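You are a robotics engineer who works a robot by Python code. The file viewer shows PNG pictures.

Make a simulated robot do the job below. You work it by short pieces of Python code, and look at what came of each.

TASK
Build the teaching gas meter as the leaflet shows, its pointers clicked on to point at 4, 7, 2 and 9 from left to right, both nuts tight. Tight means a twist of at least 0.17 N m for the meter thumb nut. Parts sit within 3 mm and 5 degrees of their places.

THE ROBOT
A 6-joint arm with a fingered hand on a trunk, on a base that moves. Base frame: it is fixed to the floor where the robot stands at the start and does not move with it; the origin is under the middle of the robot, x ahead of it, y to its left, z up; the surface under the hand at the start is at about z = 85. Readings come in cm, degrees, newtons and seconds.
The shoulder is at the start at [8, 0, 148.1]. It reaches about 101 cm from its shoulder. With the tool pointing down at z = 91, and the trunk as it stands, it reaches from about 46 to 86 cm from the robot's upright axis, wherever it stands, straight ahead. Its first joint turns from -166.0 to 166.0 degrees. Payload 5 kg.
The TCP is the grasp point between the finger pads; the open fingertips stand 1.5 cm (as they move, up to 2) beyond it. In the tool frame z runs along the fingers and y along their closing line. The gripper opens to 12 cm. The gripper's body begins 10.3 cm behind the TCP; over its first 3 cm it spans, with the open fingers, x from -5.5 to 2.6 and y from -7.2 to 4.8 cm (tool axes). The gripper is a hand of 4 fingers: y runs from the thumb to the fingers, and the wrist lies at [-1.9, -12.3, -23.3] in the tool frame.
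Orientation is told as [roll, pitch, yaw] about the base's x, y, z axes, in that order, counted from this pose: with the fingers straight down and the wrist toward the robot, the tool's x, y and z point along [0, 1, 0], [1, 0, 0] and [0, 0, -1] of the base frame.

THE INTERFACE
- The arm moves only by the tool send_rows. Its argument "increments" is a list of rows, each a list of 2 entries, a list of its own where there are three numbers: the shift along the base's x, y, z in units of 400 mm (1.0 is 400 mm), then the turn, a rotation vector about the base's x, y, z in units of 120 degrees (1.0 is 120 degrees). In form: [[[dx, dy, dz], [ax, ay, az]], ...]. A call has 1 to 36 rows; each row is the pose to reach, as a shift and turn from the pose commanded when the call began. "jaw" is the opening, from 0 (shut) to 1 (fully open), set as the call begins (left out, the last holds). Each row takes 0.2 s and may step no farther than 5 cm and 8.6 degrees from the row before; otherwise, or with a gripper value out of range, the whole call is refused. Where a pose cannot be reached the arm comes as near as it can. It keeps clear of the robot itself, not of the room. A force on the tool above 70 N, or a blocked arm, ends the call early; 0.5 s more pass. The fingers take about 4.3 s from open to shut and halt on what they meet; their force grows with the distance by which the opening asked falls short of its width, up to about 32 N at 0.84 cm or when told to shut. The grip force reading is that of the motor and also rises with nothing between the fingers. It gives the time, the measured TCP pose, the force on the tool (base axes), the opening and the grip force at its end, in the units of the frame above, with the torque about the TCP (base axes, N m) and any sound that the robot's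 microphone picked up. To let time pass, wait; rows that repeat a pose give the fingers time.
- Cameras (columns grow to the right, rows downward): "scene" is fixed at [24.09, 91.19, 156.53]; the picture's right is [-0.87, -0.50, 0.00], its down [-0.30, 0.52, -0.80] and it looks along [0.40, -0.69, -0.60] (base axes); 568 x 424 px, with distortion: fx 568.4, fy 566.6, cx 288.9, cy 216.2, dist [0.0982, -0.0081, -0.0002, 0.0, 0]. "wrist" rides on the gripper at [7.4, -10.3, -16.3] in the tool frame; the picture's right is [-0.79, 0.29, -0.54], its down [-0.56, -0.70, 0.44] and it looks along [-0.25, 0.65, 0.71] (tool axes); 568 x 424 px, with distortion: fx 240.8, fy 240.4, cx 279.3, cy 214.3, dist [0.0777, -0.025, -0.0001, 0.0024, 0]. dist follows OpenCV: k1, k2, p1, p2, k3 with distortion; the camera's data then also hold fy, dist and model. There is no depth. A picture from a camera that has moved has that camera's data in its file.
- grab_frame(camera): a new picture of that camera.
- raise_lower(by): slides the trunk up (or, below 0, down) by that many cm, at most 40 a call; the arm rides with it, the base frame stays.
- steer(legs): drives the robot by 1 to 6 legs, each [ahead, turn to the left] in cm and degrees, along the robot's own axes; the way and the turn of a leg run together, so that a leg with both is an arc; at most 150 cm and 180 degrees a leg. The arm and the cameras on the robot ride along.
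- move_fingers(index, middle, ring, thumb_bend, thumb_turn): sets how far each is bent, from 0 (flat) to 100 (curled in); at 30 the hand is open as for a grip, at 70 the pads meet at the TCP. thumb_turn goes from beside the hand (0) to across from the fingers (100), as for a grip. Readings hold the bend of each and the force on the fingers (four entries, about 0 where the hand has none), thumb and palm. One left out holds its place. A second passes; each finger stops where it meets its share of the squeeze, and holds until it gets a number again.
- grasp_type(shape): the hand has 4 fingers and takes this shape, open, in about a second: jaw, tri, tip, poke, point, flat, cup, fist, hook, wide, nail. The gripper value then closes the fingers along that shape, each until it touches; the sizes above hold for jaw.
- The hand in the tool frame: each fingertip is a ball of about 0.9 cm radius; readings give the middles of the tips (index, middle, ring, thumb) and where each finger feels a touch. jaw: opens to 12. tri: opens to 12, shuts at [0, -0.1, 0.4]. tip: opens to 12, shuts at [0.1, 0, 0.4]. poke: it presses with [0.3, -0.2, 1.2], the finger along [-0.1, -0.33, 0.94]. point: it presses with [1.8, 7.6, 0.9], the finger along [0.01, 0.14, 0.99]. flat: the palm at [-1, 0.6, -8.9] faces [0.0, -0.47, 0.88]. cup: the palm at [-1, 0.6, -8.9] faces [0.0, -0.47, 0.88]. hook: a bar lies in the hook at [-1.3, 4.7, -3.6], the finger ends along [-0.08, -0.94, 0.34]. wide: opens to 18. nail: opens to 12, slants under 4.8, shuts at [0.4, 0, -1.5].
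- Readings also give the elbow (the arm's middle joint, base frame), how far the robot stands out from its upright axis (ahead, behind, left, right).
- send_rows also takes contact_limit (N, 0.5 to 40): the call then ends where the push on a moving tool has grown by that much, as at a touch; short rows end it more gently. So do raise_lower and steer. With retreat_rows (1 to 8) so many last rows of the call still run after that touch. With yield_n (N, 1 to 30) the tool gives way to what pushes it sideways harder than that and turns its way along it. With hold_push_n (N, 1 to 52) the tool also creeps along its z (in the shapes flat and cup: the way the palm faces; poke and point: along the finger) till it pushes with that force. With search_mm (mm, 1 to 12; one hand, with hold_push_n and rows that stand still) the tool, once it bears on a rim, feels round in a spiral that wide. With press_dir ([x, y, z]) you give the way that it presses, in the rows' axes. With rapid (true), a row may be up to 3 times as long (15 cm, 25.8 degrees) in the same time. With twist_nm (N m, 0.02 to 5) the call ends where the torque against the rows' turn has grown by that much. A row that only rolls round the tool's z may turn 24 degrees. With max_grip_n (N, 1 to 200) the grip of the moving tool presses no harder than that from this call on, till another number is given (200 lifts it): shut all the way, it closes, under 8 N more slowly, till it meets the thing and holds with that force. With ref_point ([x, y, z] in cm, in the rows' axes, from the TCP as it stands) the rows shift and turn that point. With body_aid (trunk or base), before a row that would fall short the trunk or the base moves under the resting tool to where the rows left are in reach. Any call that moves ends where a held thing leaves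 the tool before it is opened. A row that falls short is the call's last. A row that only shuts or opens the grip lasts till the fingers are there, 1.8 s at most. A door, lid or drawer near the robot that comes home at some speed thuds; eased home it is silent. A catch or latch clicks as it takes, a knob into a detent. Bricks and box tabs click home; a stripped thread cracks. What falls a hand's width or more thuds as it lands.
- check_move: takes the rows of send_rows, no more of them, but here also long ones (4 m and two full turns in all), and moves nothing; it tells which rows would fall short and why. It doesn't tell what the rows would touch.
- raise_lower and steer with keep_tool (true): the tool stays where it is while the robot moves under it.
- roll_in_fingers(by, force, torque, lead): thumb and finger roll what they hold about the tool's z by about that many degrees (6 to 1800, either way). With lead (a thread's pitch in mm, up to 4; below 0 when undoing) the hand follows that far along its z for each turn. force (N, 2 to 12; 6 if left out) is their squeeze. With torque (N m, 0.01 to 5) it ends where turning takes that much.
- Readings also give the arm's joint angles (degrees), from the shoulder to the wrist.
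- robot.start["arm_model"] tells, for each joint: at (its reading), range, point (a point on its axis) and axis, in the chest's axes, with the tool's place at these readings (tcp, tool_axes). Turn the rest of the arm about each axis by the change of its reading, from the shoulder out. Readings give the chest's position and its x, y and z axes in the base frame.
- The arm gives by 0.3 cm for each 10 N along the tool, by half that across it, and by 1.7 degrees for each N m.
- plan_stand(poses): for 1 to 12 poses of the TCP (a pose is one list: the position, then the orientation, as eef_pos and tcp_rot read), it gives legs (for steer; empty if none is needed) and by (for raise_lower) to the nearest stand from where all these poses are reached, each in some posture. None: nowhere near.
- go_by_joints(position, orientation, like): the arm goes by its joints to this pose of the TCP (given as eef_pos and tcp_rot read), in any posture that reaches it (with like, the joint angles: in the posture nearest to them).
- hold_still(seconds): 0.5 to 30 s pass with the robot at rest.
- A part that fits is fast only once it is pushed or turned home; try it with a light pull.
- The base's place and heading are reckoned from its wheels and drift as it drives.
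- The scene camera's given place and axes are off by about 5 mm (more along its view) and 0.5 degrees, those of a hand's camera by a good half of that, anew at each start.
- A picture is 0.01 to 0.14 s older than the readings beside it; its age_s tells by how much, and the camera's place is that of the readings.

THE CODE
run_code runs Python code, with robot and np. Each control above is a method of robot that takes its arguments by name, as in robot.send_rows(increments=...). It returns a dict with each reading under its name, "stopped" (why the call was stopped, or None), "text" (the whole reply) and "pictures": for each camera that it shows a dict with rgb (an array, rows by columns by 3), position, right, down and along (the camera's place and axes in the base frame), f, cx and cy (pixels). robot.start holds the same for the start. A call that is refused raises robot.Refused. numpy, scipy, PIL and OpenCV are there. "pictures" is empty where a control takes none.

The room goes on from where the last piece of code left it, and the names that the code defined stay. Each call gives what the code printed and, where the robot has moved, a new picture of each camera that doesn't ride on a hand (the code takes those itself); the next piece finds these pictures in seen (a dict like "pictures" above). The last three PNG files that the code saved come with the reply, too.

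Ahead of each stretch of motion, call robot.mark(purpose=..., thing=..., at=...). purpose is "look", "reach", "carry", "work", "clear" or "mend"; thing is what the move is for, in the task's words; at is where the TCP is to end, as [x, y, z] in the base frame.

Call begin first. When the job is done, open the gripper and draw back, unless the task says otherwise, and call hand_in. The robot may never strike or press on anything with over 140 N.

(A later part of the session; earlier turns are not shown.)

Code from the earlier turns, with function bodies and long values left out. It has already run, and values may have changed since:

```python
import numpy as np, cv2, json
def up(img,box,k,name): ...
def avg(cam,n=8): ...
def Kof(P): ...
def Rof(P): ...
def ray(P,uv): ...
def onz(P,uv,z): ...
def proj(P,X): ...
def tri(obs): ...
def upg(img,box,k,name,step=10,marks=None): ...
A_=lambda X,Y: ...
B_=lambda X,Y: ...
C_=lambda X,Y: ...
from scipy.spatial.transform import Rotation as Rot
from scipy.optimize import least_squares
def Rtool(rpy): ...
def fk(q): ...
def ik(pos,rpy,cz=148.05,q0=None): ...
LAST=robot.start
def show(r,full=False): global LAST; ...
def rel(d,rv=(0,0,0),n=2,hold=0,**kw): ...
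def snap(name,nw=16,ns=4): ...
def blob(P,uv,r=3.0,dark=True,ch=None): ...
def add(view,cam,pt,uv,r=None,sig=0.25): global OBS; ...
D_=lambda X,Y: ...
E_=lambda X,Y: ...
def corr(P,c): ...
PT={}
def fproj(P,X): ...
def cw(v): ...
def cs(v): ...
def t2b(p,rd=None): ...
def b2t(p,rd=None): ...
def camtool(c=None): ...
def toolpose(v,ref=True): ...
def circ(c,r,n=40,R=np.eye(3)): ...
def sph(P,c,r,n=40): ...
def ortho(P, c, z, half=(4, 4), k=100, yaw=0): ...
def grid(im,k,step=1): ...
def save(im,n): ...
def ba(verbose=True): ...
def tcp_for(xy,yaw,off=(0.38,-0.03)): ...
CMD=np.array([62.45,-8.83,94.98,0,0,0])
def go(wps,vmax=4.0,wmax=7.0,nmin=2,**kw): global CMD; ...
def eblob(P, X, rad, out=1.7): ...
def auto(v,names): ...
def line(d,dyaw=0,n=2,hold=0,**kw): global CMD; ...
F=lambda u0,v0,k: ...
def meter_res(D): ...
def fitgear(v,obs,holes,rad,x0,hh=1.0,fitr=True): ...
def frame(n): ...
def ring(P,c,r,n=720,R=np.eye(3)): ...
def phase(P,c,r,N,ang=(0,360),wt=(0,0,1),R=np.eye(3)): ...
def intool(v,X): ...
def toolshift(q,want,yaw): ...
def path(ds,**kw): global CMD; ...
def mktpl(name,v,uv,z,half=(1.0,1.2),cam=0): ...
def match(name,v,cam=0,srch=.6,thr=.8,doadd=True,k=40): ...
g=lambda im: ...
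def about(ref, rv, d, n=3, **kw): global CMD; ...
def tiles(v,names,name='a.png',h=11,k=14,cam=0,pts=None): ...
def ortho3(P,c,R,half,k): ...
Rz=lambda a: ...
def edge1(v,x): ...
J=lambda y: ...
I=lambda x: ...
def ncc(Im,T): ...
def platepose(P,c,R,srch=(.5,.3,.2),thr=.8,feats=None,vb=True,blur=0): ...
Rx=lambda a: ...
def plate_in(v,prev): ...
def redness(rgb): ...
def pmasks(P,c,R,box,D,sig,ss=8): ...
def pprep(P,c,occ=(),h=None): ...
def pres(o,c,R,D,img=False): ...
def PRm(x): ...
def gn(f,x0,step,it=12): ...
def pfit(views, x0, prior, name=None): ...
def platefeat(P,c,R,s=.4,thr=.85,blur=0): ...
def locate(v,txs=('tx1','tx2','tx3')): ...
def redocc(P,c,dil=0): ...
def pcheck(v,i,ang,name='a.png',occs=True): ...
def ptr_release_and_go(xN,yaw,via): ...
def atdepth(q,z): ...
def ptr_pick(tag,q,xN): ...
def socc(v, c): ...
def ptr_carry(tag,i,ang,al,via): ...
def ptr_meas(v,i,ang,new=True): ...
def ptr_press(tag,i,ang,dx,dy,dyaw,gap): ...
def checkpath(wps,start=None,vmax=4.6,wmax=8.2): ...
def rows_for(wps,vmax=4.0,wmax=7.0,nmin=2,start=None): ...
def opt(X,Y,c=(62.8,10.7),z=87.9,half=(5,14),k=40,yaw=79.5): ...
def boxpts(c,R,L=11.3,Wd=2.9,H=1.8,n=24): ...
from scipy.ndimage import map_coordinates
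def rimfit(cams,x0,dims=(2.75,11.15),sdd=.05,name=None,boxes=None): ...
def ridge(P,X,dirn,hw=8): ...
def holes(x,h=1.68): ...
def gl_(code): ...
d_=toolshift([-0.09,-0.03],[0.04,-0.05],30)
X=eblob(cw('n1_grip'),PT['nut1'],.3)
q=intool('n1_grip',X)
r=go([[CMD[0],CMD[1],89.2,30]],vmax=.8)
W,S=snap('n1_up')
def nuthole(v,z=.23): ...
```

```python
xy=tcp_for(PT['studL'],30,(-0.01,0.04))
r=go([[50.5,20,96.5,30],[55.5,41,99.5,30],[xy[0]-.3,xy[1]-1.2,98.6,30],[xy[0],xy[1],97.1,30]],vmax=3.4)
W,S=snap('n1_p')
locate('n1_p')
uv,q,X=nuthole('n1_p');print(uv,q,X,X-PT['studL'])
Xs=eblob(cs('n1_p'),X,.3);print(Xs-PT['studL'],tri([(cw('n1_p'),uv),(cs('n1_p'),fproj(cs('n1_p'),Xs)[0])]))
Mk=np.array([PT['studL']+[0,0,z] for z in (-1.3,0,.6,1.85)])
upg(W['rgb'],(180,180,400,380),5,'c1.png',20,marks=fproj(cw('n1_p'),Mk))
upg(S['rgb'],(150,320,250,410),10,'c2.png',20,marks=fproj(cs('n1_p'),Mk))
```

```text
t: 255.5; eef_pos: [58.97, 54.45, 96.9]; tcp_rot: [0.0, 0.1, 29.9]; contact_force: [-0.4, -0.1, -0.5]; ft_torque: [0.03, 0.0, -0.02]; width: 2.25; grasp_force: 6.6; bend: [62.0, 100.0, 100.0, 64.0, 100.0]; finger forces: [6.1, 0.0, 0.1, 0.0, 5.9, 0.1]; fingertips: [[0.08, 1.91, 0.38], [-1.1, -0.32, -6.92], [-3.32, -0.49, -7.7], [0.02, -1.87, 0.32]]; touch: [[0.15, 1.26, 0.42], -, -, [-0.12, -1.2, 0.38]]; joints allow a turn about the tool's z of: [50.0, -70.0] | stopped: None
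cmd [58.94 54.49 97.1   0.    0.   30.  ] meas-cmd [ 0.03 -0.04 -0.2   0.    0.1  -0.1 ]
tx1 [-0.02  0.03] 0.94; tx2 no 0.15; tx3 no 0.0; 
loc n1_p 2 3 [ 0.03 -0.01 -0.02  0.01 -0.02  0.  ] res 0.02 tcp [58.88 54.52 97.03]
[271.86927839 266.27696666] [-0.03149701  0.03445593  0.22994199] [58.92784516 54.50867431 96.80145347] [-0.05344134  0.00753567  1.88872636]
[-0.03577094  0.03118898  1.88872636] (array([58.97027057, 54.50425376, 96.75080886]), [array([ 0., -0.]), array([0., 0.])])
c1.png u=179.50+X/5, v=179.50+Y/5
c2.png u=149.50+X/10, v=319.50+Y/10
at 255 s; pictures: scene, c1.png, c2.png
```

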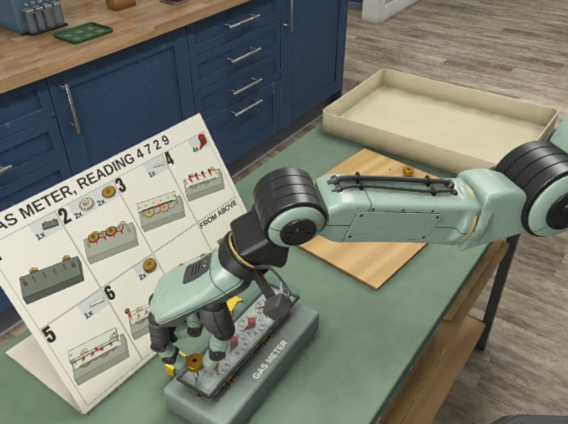

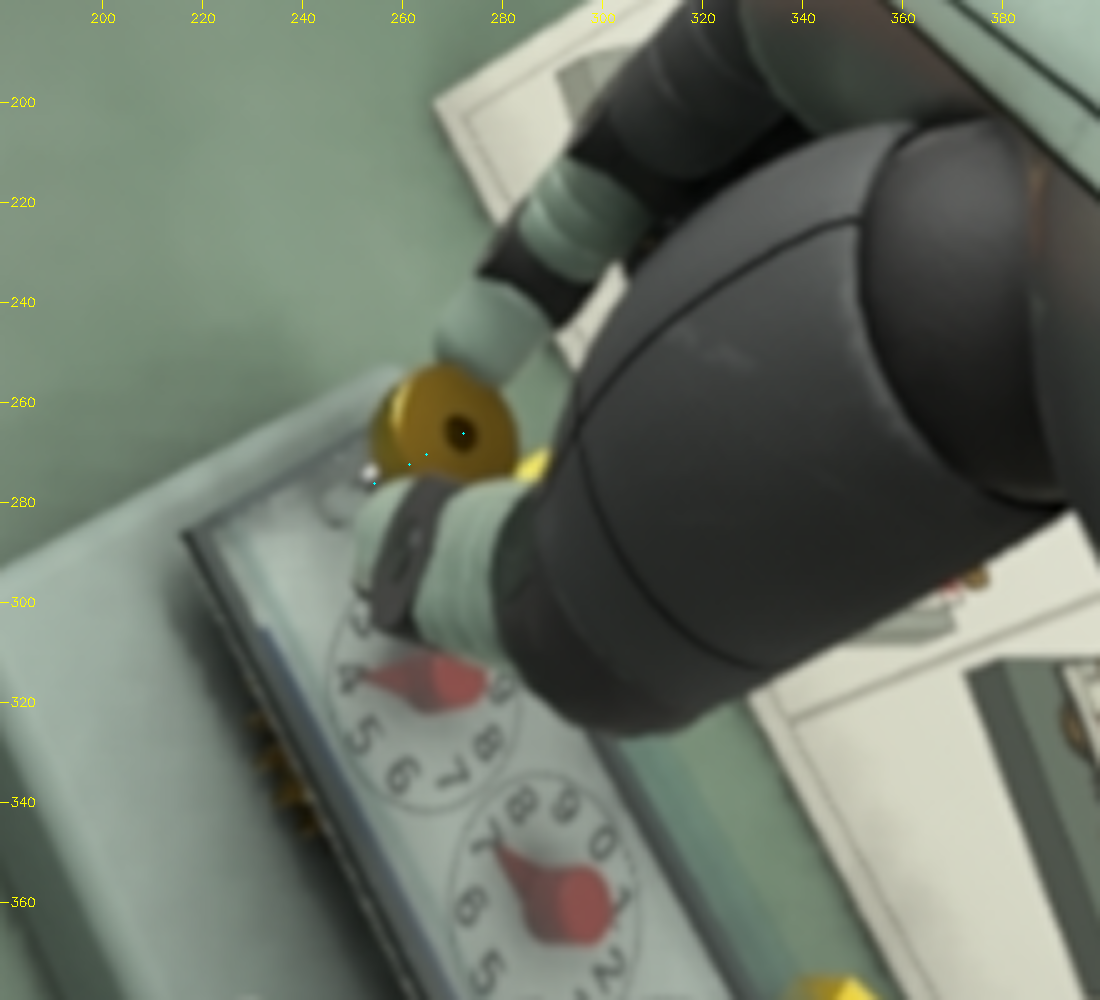

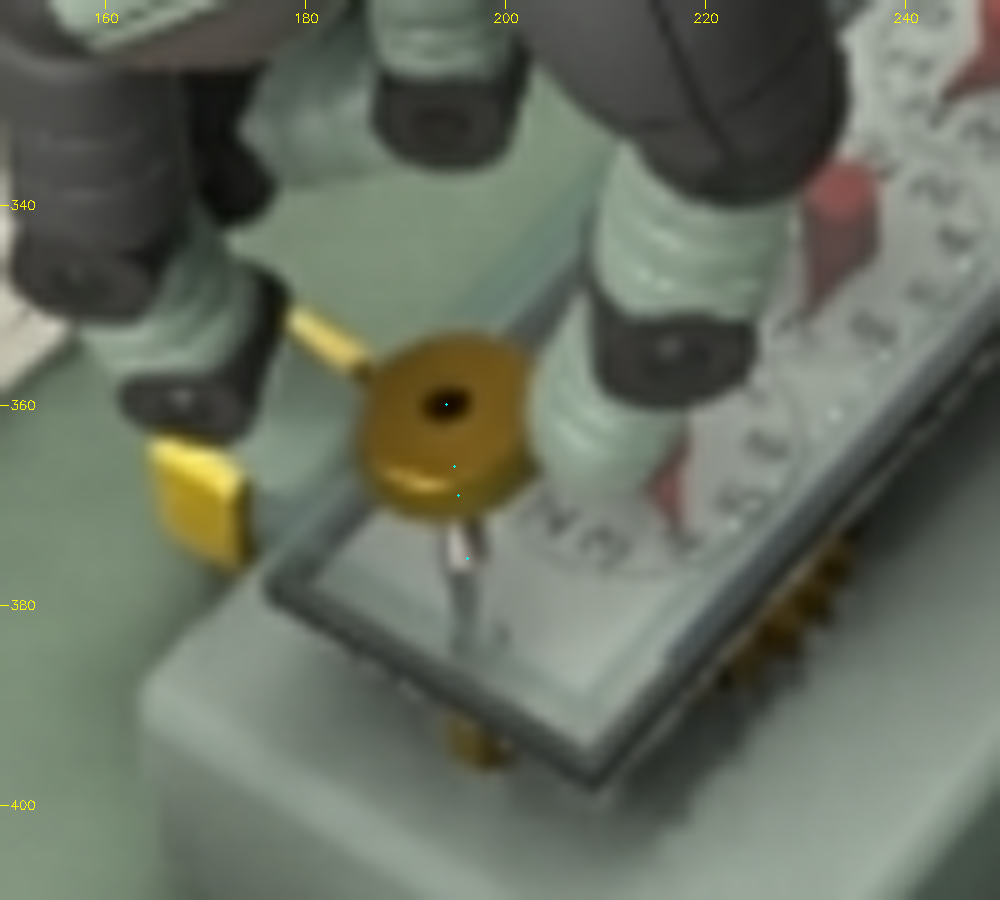

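```python
r=path([[.02,0,-z,0] for z in np.r_[.2,.4,np.arange(.52,1.75,.11)]],contact_limit=2.0)
def nutmeas(name,stud='studL',z=.25,box=(150,320,250,410),pic=True):
    global W,S
    W,S=snap(name);locate(name)
    uv,q,X=nuthole(name,z);Xs=eblob(cs(name),X,.3);Xt,e=tri([(cw(name),uv),(cs(name),fproj(cs(name),Xs)[0])])
    print('uv',uv.round(2),'hole',Xt.round(2),'-stud',(Xt-PT[stud]).round(2),e,'tool',intool(name,Xt).round(2))
    if pic:
        upg(W['rgb'],(200,190,360,330),6,'c1.png',20);upg(S['rgb'],box,10,'c2.png',20)
    return Xt
Xt=nutmeas('n1_on')
```

```text
t: 258.2; eef_pos: [58.94, 54.5, 95.79]; tcp_rot: [0.0, 0.0, 29.9]; contact_force: [0.5, -0.8, -0.2]; ft_torque: [-0.02, -0.07, -0.01]; width: 2.31; grasp_force: 3.1; bend: [62.0, 98.0, 100.0, 63.0, 100.0]; finger forces: [3.0, 0.0, 0.1, 0.1, 2.4, 0.0]; fingertips: [[0.11, 2.04, 0.51], [-1.02, -0.33, -6.55], [-3.29, -0.73, -7.33], [-0.03, -1.98, 0.35]]; touch: [[0.1, 1.36, 0.53], -, -, [-0.07, -1.13, 0.2]]; joints allow a turn about the tool's z of: [50.0, -70.0]; stopped in row 11: the force on the tool changed by as much as was asked; the commanded pose now lies on the row's line, as far along as the tool got | stopped: stopped in row 11: the force on the tool changed by as much as was asked; the commanded pose now lies on the row's line, as far along as the tool got
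cmd [58.96 54.49 95.79  0.    0.   30.  ] meas-cmd [-0.02  0.01  0.    0.    0.   -0.1 ]
tx1 [-0.03  0.09] 0.91; tx2 no 0.15; tx3 no 0.0; 
loc n1_on 2 3 [ 0.06  0.02 -0.03  0.02 -0.02  0.02] res 0.03 tcp [58.95 54.52 95.86]
uv [272.2  267.14] hole [59.05 54.43 95.54] -stud [ 0.07 -0.07  0.63] [array([ 0.1, -0. ]), array([0., 0.])] tool [-0.13  0.04  0.32]
c1.png u=199.50+X/6, v=189.50+Y/6
c2.png u=149.50+X/10, v=319.50+Y/10
at 258 s; pictures: scene, c1.png, c2.png
```

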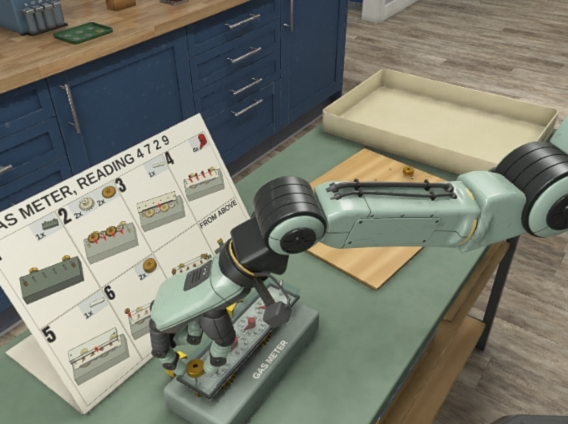

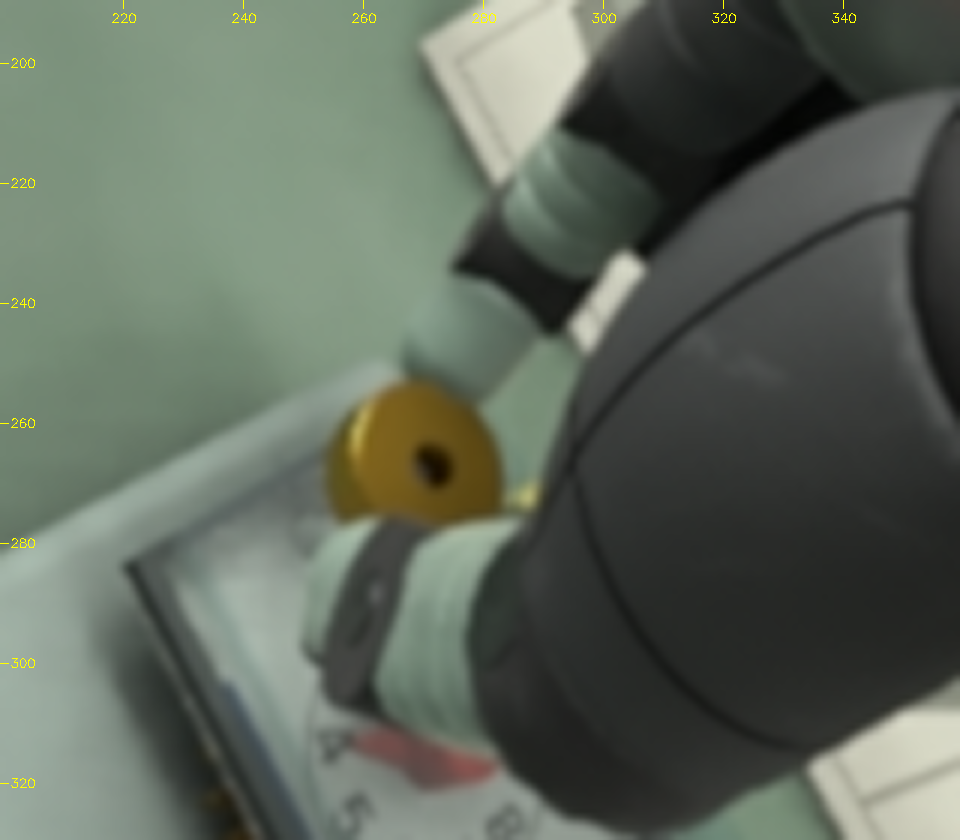

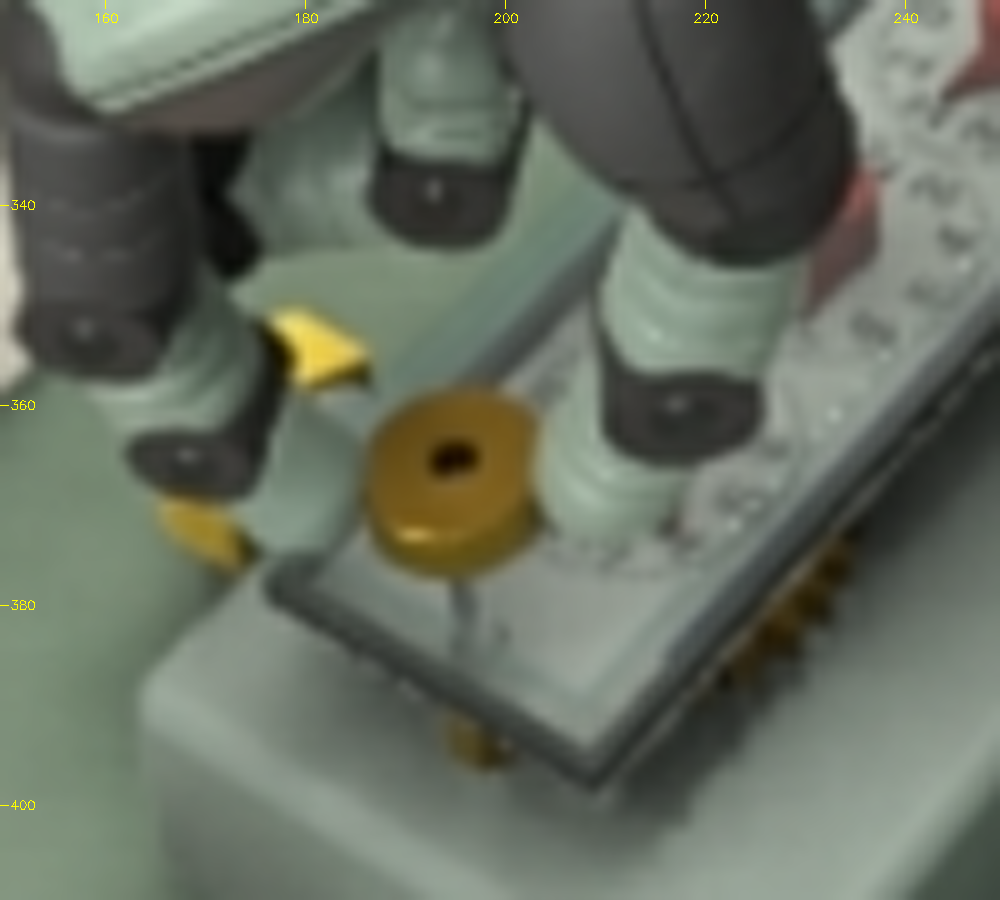

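```python
robot.mark(purpose='work',thing='first thumb nut',at=[58.96,54.49,95.1])
r=show(robot.roll_in_fingers(by=360,force=6,torque=0.1,lead=2.0),True)
CMD[2]=r['eef_pos'][2]
Xt=nutmeas('n1_r1',z=.15)
```

```text
t: 278.7; eef_pos: [59.02, 54.46, 95.49]; tcp_rot: [0.0, 0.0, 29.9]; contact_force: [-0.4, 0.1, 0.1]; ft_torque: [-0.01, 0.01, 0.02]; width: 2.91; grasp_force: 0.1; shape: tip; bend: [61.0, 93.0, 95.0, 63.0, 100.0]; finger forces: [0.0, 0.0, 0.1, 0.0, 0.1, 0.0]; fingertips: [[0.6, 2.35, 0.47], [-1.09, -0.33, -5.57], [-3.37, -0.74, -6.5], [-0.66, -2.32, 0.33]]; joint angles: [-48.5, 38.3, 0.0, 63.8, -12.0, -67.1, 19.8]; elbow: [26.48, 21.47, 115.58]; trunk travel left (down, up): [-73.0, 11.0]; robot x, y, heading: [0.62, -0.16, -0.1]; stands out: [65.4, 29.6, 59.3, 33.8]; chest position: [-0.05, -0.01, 145.09]; chest axes: [[1.0, 0.0001, -0.0001], [-0.0001, 1.0, -0.0002], [0.0001, 0.0002, 1.0]]; fingers rolled: 361.0; strokes: 10 | stopped: None
tx1 [-0.06 -0.03] 0.91; tx2 no 0.15; tx3 no 0.0; 
loc n1_r1 1 2 [ 0.02 -0.04  0.04 -0.03  0.01  0.03] res 0.02 tcp [58.87 54.56 95.73]
uv [273.18 266.63] hole [59.04 54.46 95.47] -stud [ 0.06 -0.04  0.56] [array([ 0.1, -0. ]), array([0. , 0.1])] tool [-0.17  0.1   0.26]
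c1.png u=199.50+X/6, v=189.50+Y/6
c2.png u=149.50+X/10, v=319.50+Y/10
at 279 s; pictures: scene, c1.png, c2.png
```

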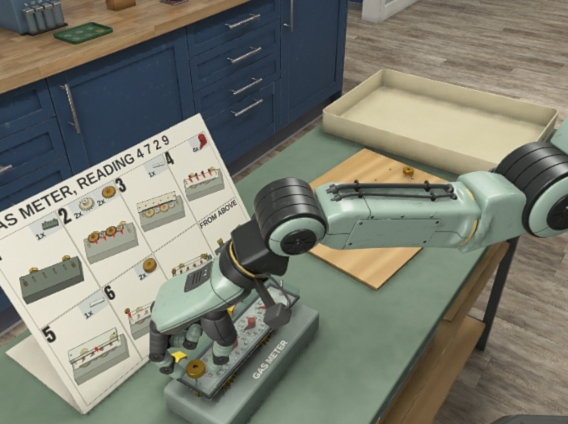

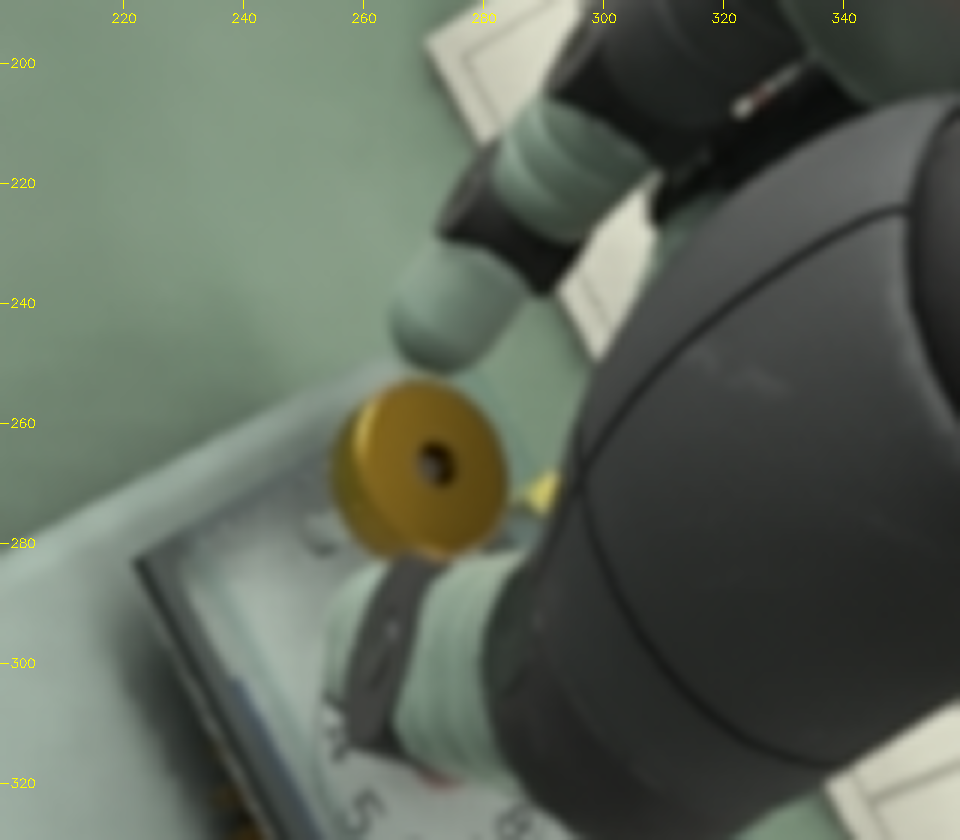

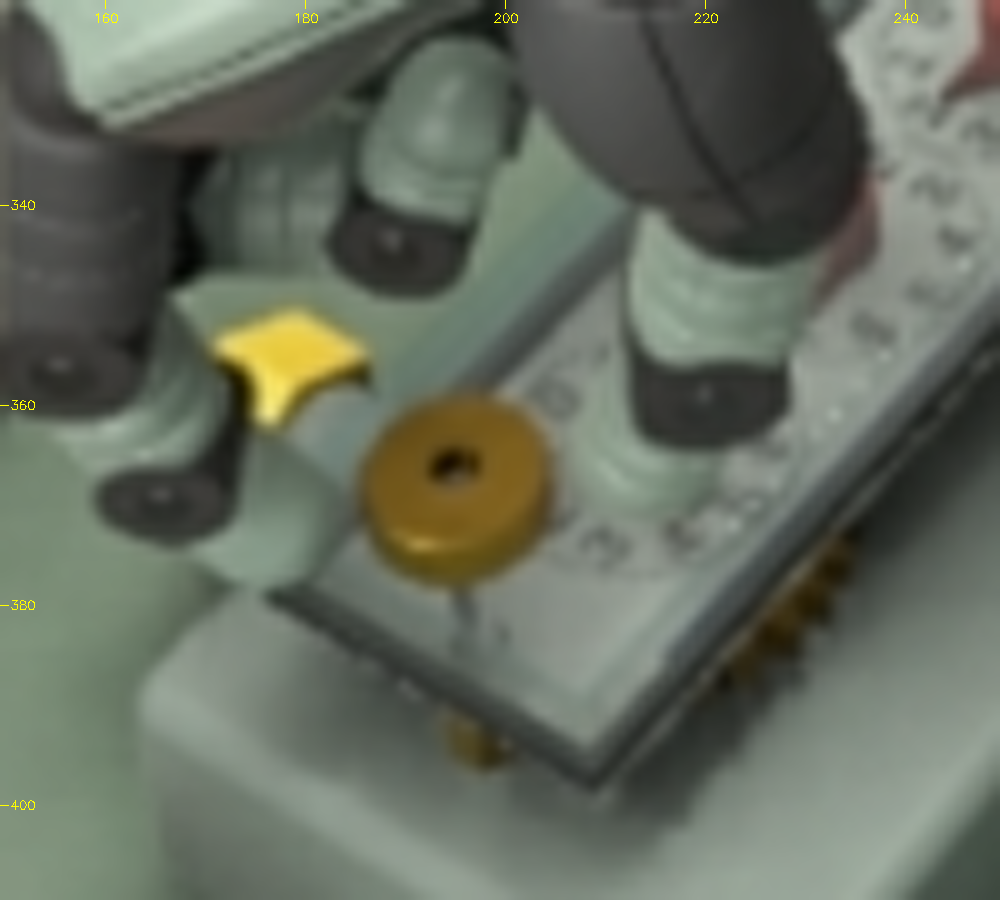

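```python
def nutedge(P,c):
    g=P['rgb'].astype(float);g=g[...,0]-g[...,2];u0=fproj(P,c-[0,0,.4])[0];rp=1.25*P['f']/np.linalg.norm(c-P['position']);o=[]
    s=np.arange(.55*rp,1.7*rp,.1)
    for a in np.radians(np.arange(0,360,7.5)):
        d=np.array([np.cos(a),np.sin(a)]);uu=u0+s[:,None]*d;pr=map_coordinates(g,[uu[:,1],uu[:,0]],order=1)
        dd=np.convolve(np.gradient(pr),np.hanning(15),'same');ok=np.where(pr>12)[0]
        if len(ok)==0: continue
        j=ok[-1];lo=max(0,j-25);i=lo+np.argmin(dd[lo:j+10]);o.append(uu[i])
    return np.array(o)
def nutfit(name,c0,cams=None,dims=(1.23,.8),sd=(.2,.2,.3,.01,.01),pic=None,tilt=1e-3):
    cams=cams or (cw(name),cs(name));E=[nutedge(P,np.array(c0)) for P in cams];x0=np.r_[c0,dims,0,0]
    def hull(P,x):
        R_=Rot.from_rotvec([x[5],x[6],0],degrees=True).as_matrix();Q=x[:3]+np.r_[circ([0,0,0],x[3],72),circ([0,0,-x[4]],x[3],72)]@R_.T;return fproj(P,Q)
    A=np.radians(np.arange(0,360,3));N=np.c_[np.cos(A),np.sin(A)]
    def f(x): return np.r_[np.concatenate([((e@N.T)-(hull(P,x)@N.T).max(0)).max(1) for P,e in zip(cams,E)])/.15,(x-x0)/np.r_[sd,tilt,tilt]]
    r_=least_squares(f,x0,loss='cauchy',f_scale=1.5,diff_step=None,x_scale=[.1,.1,.1,.1,.1,3,3]);x=r_.x
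    print(name,'nut',x.round(3),'res',(.15*np.median(np.abs(r_.fun))).round(2))
    return x
for v,z in (('n1_hi',None),('n1_p',96.75),('n1_on',95.6),('n1_r1',95.45)):
    c_=PT['nut1'] if z is None else np.r_[PT['studL'][:2],z]
    nutfit(v,c_,sd=(.2,.2,.3,.2,.3))
    nutfit(v,c_,cams=(cs(v),),sd=(.003,.003,.3,.2,.3))
```

```text
n1_hi nut [48.067 11.296 88.194  1.466  1.559  0.    -0.   ] res 0.43
n1_hi nut [48.265 10.743 87.697  1.473  1.527 -0.     0.   ] res 0.28
n1_p nut [58.838 54.629 96.986  1.088  0.992 -0.    -0.   ] res 0.54
n1_p nut [58.981 54.501 96.786  1.085  1.015  0.    -0.   ] res 0.32
n1_on nut [58.908 54.532 95.719  1.132  0.97  -0.    -0.   ] res 0.38
n1_on nut [58.98  54.5   95.707  1.11   1.062  0.    -0.   ] res 0.21
n1_r1 nut [58.995 54.468 95.326  1.234  0.703  0.    -0.   ] res 0.22
n1_r1 nut [58.98 54.5  95.45  1.18  0.82 -0.    0.  ] res 0.14
at 279 s; pictures: none, as the robot has not moved
```

```python
r=show(robot.roll_in_fingers(by=720,force=6,torque=0.1,lead=1.7))
CMD[2]=r['eef_pos'][2]
Xt=nutmeas('n1_r2',z=.15)
nutfit('n1_r2',np.r_[PT['studL'][:2],95.1]);nutfit('n1_r1',np.r_[PT['studL'][:2],95.4]);
for v in ('n1_r1','n1_r2'): nutfit(v,np.r_[PT['studL'][:2],95.3],cams=(cs(v),),dims=(1.18,.82),sd=(.003,.003,.3,.01,.01))
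```

```text
t: 333.1; eef_pos: [59.02, 54.82, 95.26]; tcp_rot: [0.4, -0.2, 36.2]; contact_force: [-0.5, -1.5, 2.3]; mean force: [-0.11, 0.38, 0.96]; ft_torque: [-0.03, 0.02, 0.02]; width: 3.24; grasp_force: 0.1; bend: [58.0, 94.0, 95.0, 59.0, 100.0]; finger forces: [0.1, 0.0, 0.0, 0.0, 1.6, 0.0]; fingertips: [[0.14, 2.51, 0.5], [-1.2, -0.35, -5.65], [-3.35, -0.86, -6.66], [-0.01, -2.92, 0.43]]; touch: [-, -, -, [0.22, -3.32, 1.67]]; fingers rolled: 701.0; strokes: 18; stopped: the twist at the wrist rose to the torque asked for | stopped: the twist at the wrist rose to the torque asked for
tx1 no 0.82; tx2 no 0.05; tx3 no 0.0; 
loc n1_r2 1 1 [-0.01  0.07 -0.04  0.05  0.   -0.  ] res 0.0 tcp [58.91 54.87 95.44]
uv [275.93 270.36] hole [59.15 54.42 95.17] -stud [ 0.17 -0.08  0.26] [array([-0.1,  0. ]), array([-0. , -0.1])] tool [-0.51 -0.07  0.27]
c1.png u=199.50+X/6, v=189.50+Y/6
c2.png u=149.50+X/10, v=319.50+Y/10
n1_r2 nut [58.967 54.501 95.187  1.2    0.804  0.    -0.   ] res 0.15
n1_r1 nut [59.025 54.46  95.303  1.23   0.725  0.    -0.   ] res 0.2
n1_r1 nut [58.98  54.5   95.449  1.18   0.818 -0.     0.   ] res 0.13
n1_r2 nut [58.98  54.5   95.186  1.195  0.826 -0.    -0.   ] res 0.13
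at 333 s; pictures: scene, c1.png, c2.png
```

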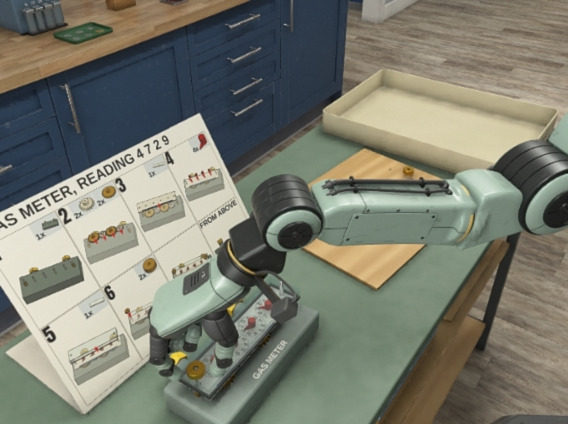

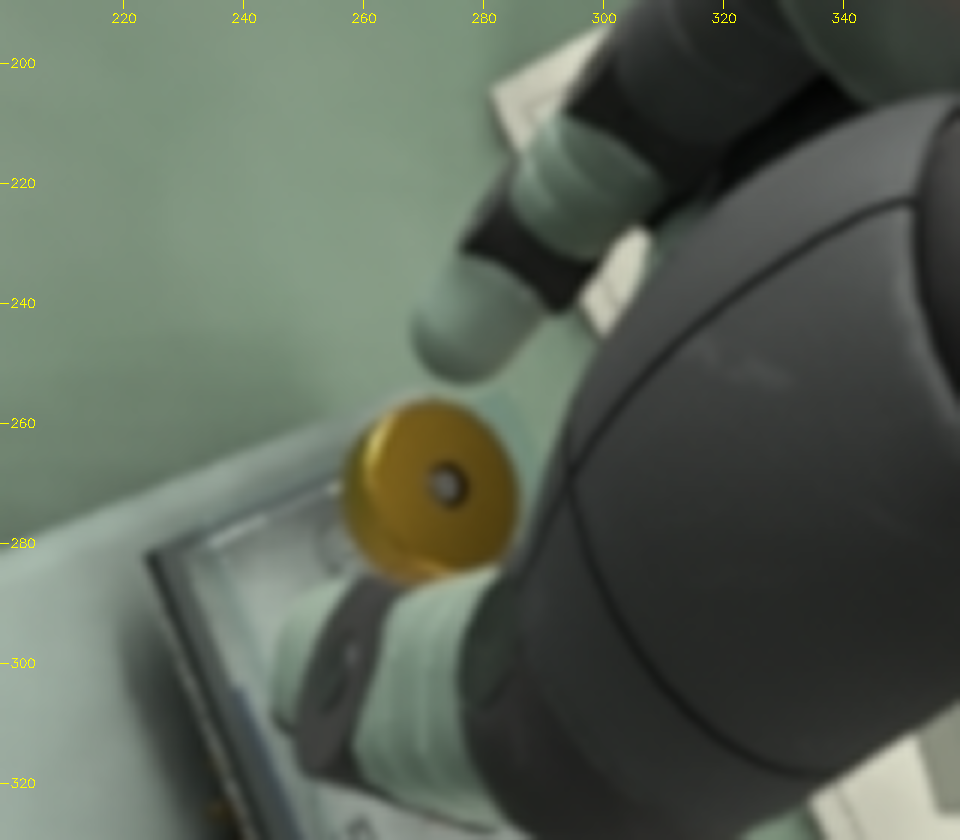

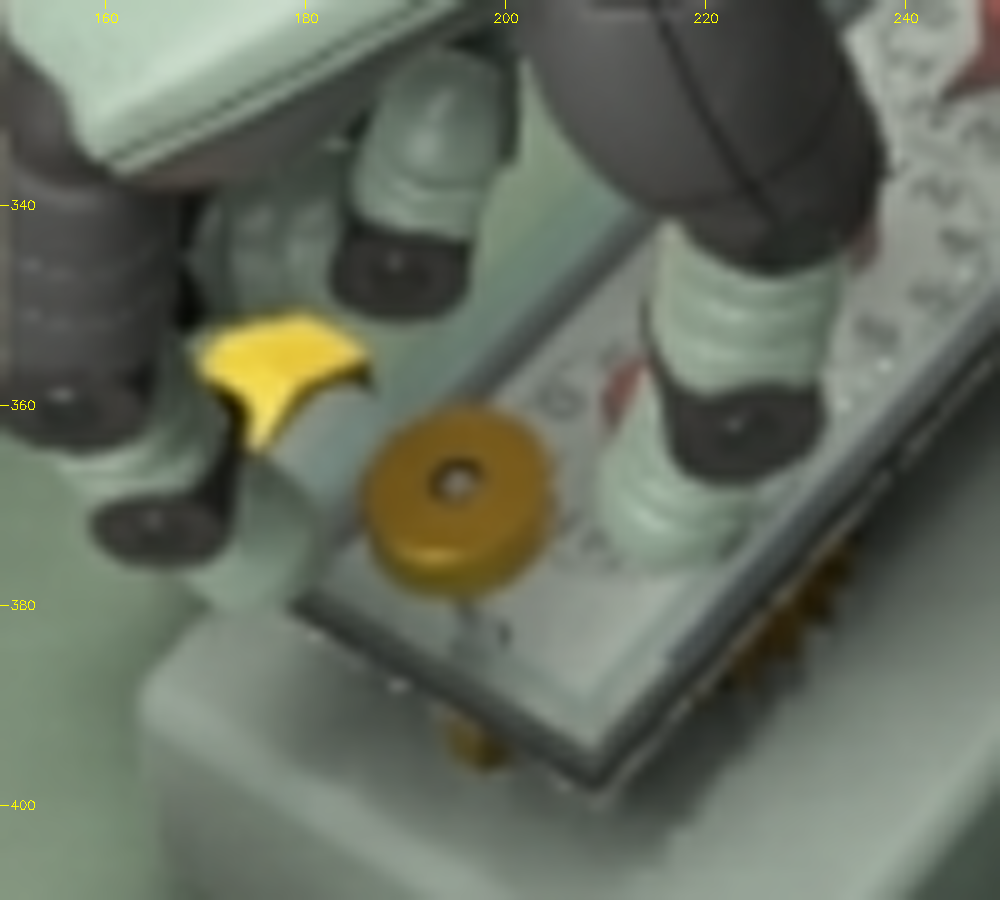

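```python
CMD=np.array([59.0,54.84,95.3,0.4,-0.2,36.2])
q=intool('n1_r2',[58.97,54.50,95.19]);print(q)
d_=toolshift(q,[0.03,0.0],36.2);print(d_)
r=path([[d_[0]*.4,d_[1]*.4,.05,0],[d_[0],d_[1],.03,0]])
r=path([[0,0,0,0]]*3,jaw=0,max_grip_n=22)
W,S=snap('n1_g2');locate('n1_g2');print(intool('n1_g2',[58.98,54.50,95.19]))
upg(W['rgb'],(200,190,360,330),6,'c1.png',20);upg(S['rgb'],(150,320,250,410),10,'c2.png',20)
```

```text
[-0.34173065 -0.1694143   0.24993297]
[ 0.08283561 -0.40002893  0.        ]
t: 334.0; eef_pos: [59.02, 54.42, 95.34]; tcp_rot: [0.5, -0.2, 36.1]; contact_force: [-0.8, -0.4, -0.4]; ft_torque: [-0.02, 0.01, -0.04]; width: 3.1; grasp_force: 0.0; bend: [58.0, 93.0, 95.0, 59.0, 100.0]; finger forces: [0.0, 0.1, 0.1, 0.0, 0.3, 0.0]; fingertips: [[0.14, 2.51, 0.5], [-1.16, -0.48, -5.56], [-3.34, -0.84, -6.47], [0.04, -2.75, 0.42]]; joints allow a turn about the tool's z of: [60.0, -60.0] | stopped: None
cmd [59.08 54.44 95.33  0.4  -0.2  36.2 ] meas-cmd [-0.06 -0.02  0.01  0.1   0.   -0.1 ]
t: 335.9; eef_pos: [59.05, 54.43, 95.31]; tcp_rot: [0.5, -0.3, 36.1]; contact_force: [1.9, 1.8, -0.1]; mean force: [0.95, 0.44, 0.1]; ft_torque: [0.02, -0.04, -0.04]; width: 1.78; grasp_force: 22.5; bend: [63.0, 100.0, 100.0, 64.0, 100.0]; finger forces: [21.8, 0.0, 0.0, 0.0, 20.5, 0.0]; fingertips: [[0.06, 1.77, 0.52], [-1.06, -0.45, -6.83], [-3.26, -0.75, -7.58], [0.05, -1.85, 0.29]]; touch: [[0.15, 1.3, 0.41], -, -, [-0.01, -1.06, 0.34]]; joints allow a turn about the tool's z of: [60.0, -60.0] | stopped: None
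cmd [59.08 54.44 95.33  0.4  -0.2  36.2 ] meas-cmd [-0.03 -0.01 -0.02  0.1  -0.1  -0.1 ]
tx1 [-0.11  0.07] 0.88; tx2 no 0.07; tx3 no 0.0; 
loc n1_g2 2 3 [ 0.13 -0.09 -0.09 -0.01 -0.01  0.06] res 0.1 tcp [58.9  54.57 95.56]
[-0.10440569  0.0250177   0.37414477]
c1.png u=199.50+X/6, v=189.50+Y/6
c2.png u=149.50+X/10, v=319.50+Y/10
at 336 s; pictures: scene, c1.png, c2.png
```

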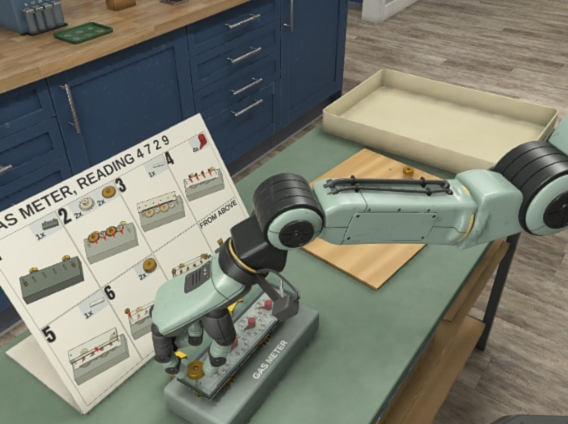

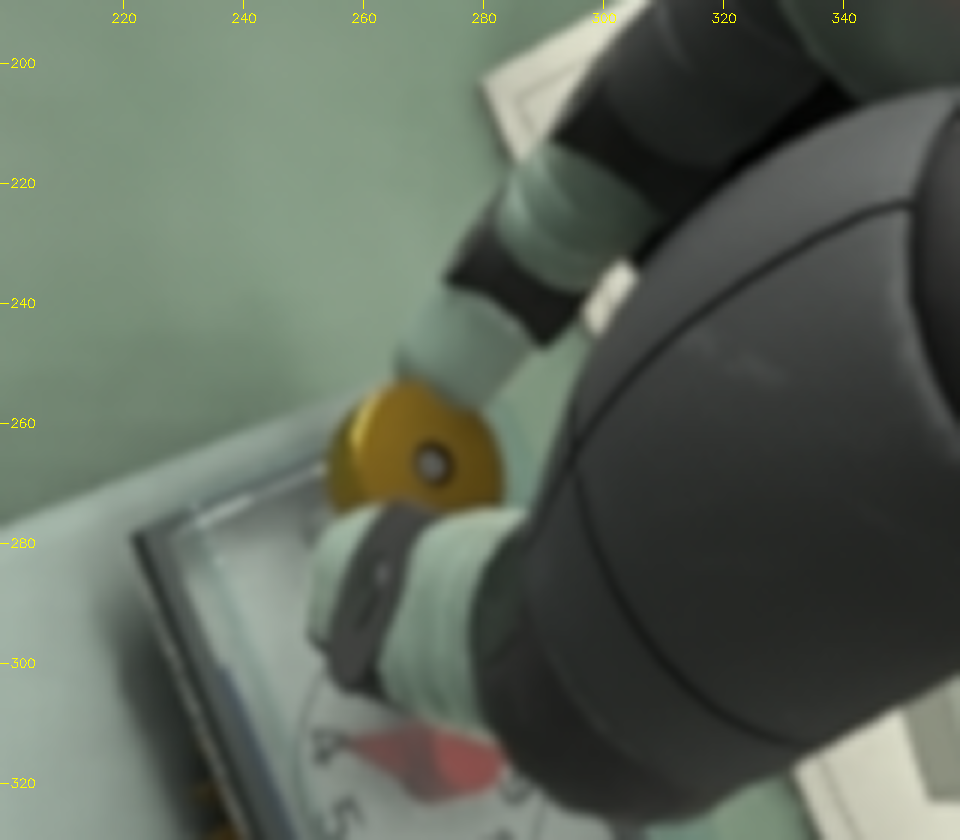

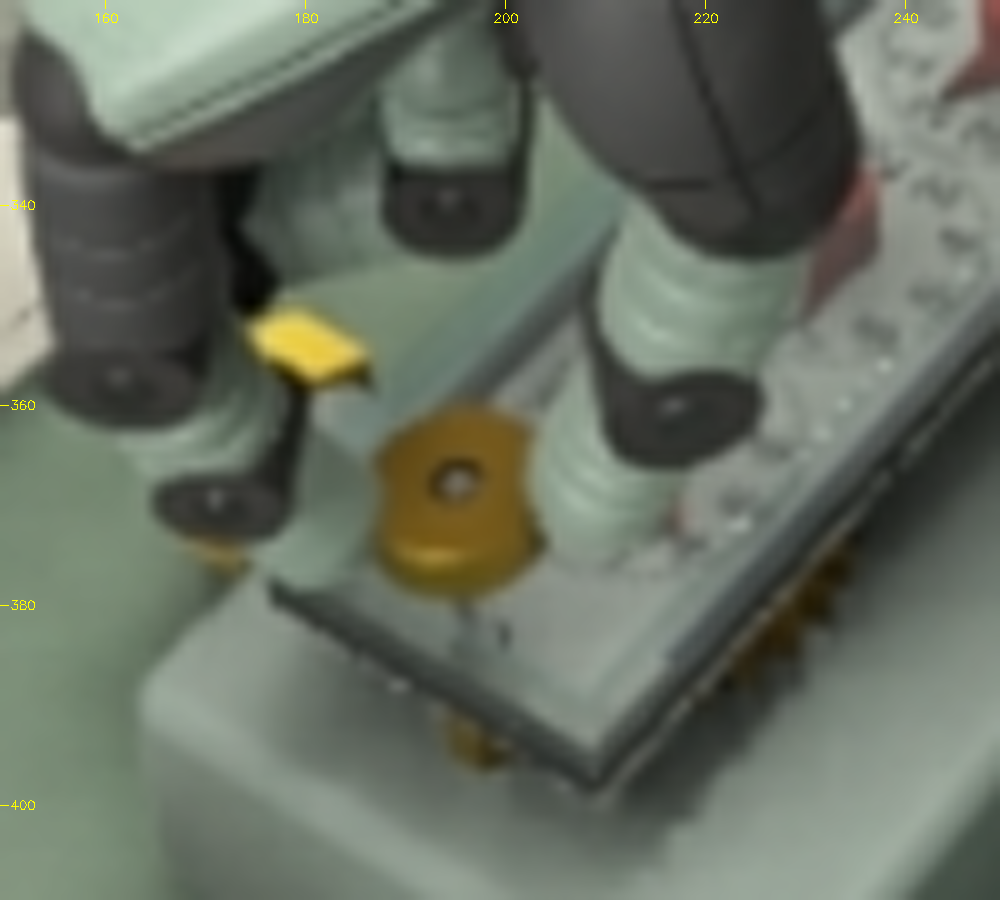

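```python
y0_=LAST['tcp_rot'][2]
r=show(robot.send_rows(increments=[[[0,0,0],[0,0,-1.5*i/120]] for i in range(1,29)],twist_nm=0.25))
CMD[5]=r['tcp_rot'][2];print('turned',CMD[5]-y0_)
g_=robot.grab_frame(camera='scene');print(g_.keys(),g_['text'])
W,S=snap('n1_t1');locate('n1_t1');print(intool('n1_t1',[58.98,54.50,95.19]))
upg(W['rgb'],(200,190,360,330),6,'c1.png',20);upg(S['rgb'],(150,320,250,410),10,'c2.png',20)
```

```text
t: 340.9; eef_pos: [59.07, 54.54, 95.34]; tcp_rot: [0.7, 0.0, 13.4]; contact_force: [2.5, 2.1, -0.6]; ft_torque: [0.03, -0.09, 0.28]; width: 1.71; grasp_force: 21.4; bend: [63.0, 100.0, 100.0, 63.0, 100.0]; finger forces: [25.6, 0.0, 0.0, 0.0, 21.9, 0.0]; fingertips: [[0.3, 1.85, 0.49], [-1.09, -0.16, -6.87], [-3.27, -0.44, -7.8], [-0.19, -1.93, 0.44]]; touch: [[0.23, 1.14, 0.52], -, -, [0.08, -1.22, 0.26]]; joints allow a turn about the tool's z of: [40.0, -90.0]; stopped in row 17: the torque grew by the amount asked; the commanded pose is now the measured one | stopped: stopped in row 17: the torque grew by the amount asked; the commanded pose is now the measured one
turned -22.700000000000003
dict_keys(['stopped', 'text', 'taken', 'pictures']) taken
tx1 [-0.13  0.1 ] 0.95; tx2 no 0.58; tx3 no 0.2; 
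loc n1_t1 2 3 [ 0.11 -0.1  -0.05 -0.08  0.08  0.25] res 0.11 tcp [58.99 54.57 95.46]
[-0.06391089 -0.02738745  0.2641838 ]
c1.png u=199.50+X/6, v=189.50+Y/6
c2.png u=149.50+X/10, v=319.50+Y/10
at 341 s; pictures: scene, c1.png, c2.png
```

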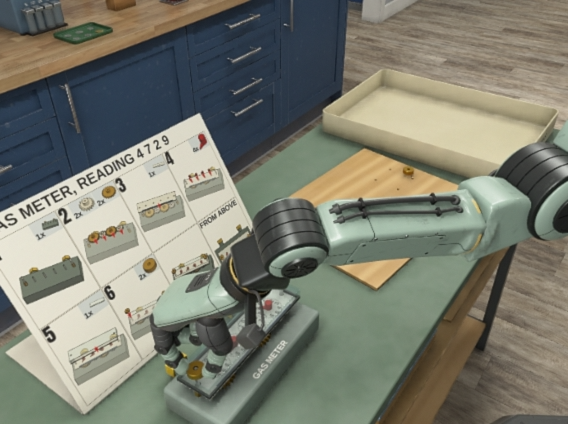

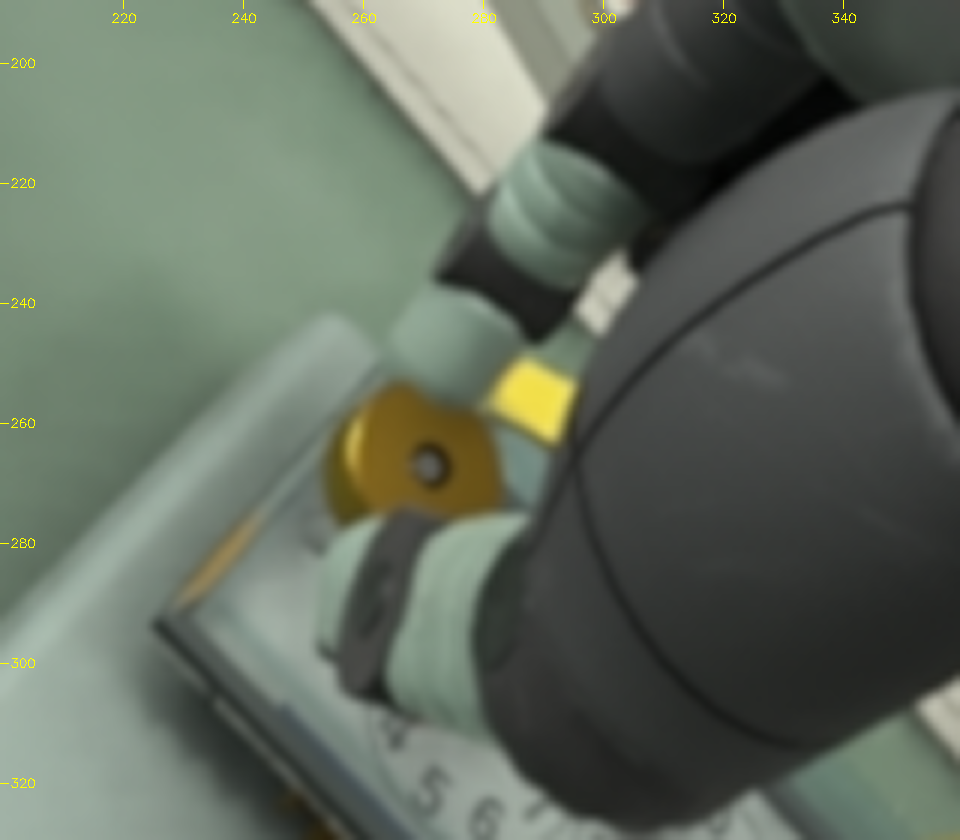

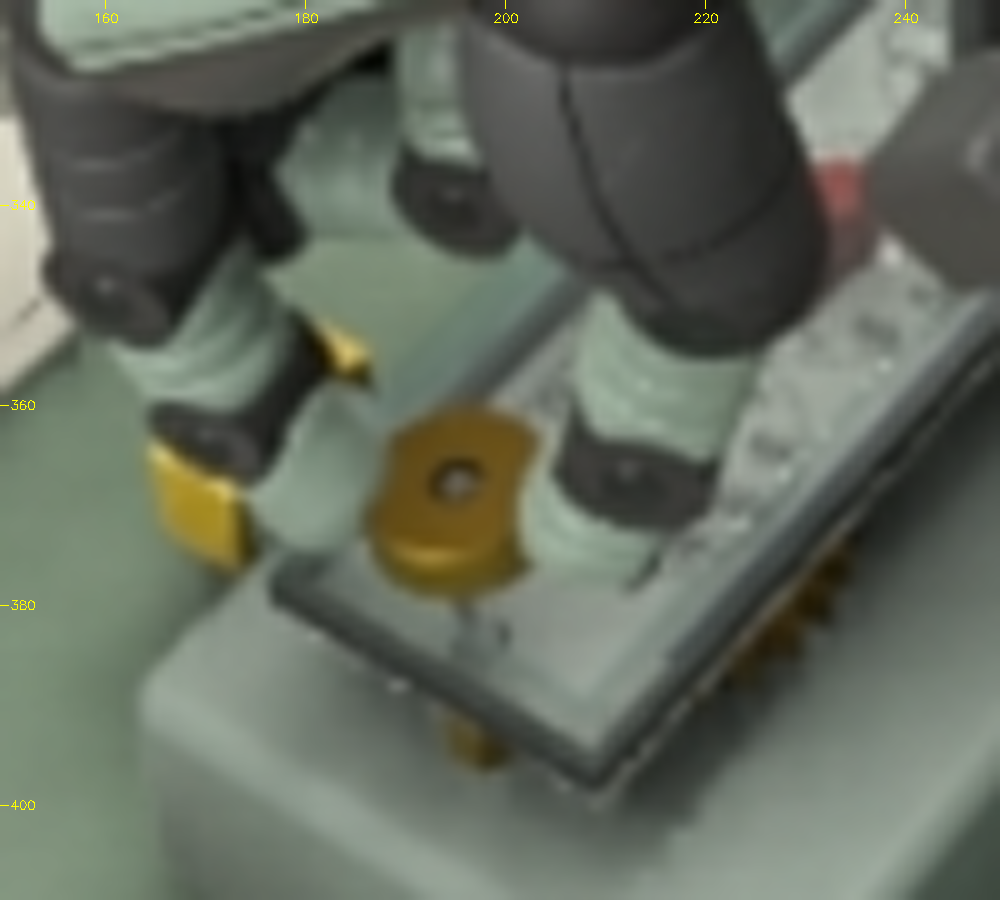

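```python
for y_ in (-20,0,15,30,40):
    print(y_,[ (lambda t:(round(t[1],2),round(t[2])))(ik(p_,[0,0,y_])) for p_ in ((56.3,-20.3,87.5),(56.3,-20.3,92),(57,-5,97),(57.5,15,99.5),(58,33.9,99),(58,33.9,95.3))])
save(grid(ortho(cs('n1_hi'),PT['nut2'],86.0,(9,9),50),50),'c1.png')
print(nutfit('n1_t1',np.r_[PT['studL'][:2],95.2],cams=(cs('n1_t1'),),dims=(1.19,.82),sd=(.003,.003,.3,.001,.001)))
```

```text
-20 [(np.float64(0.0), 44), (np.float64(0.0), 38), (np.float64(0.0), 27), (np.float64(0.0), 18), (np.float64(0.0), 17), (np.float64(0.0), 22)]
0 [(np.float64(0.0), 41), (np.float64(0.0), 34), (np.float64(0.0), 28), (np.float64(0.0), 23), (np.float64(0.0), 25), (np.float64(0.0), 30)]
15 [(np.float64(0.0), 35), (np.float64(0.0), 28), (np.float64(0.0), 25), (np.float64(0.0), 25), (np.float64(0.0), 29), (np.float64(0.0), 34)]
30 [(np.float64(0.0), 28), (np.float64(0.0), 22), (np.float64(0.0), 20), (np.float64(0.0), 24), (np.float64(0.0), 31), (np.float64(0.0), 36)]
40 [(np.float64(0.0), 23), (np.float64(0.0), 17), (np.float64(0.0), 16), (np.float64(0.0), 22), (np.float64(0.0), 31), (np.float64(0.0), 36)]
n1_t1 nut [58.981 54.5   95.174  1.19   0.82  -0.     0.   ] res 0.23
[58.98056366 54.50038076 95.17409671  1.18979581  0.8200171  -0.00000211
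  0.00000021]
at 341 s; pictures: c1.png
```

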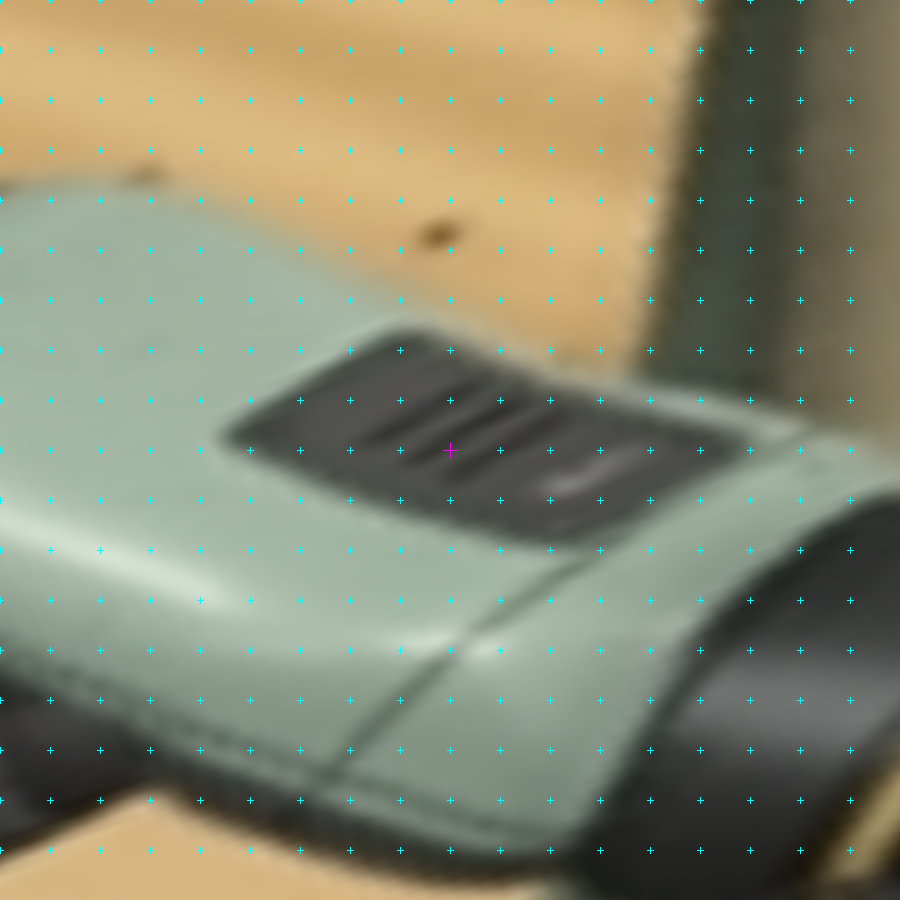

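```python
save(grid(ortho(cs('cv_hi'),PT['nut2'],86.0,(9,9),50),50),'c1.png')
print(eblob(cs('cv_hi'),PT['nut2'],.3),PT['nut2'])
```

```text
[ 56.33027547 -20.29375398  87.33050601] [ 56.32191033 -20.30328628  87.33050601]
at 341 s; pictures: c1.png
```

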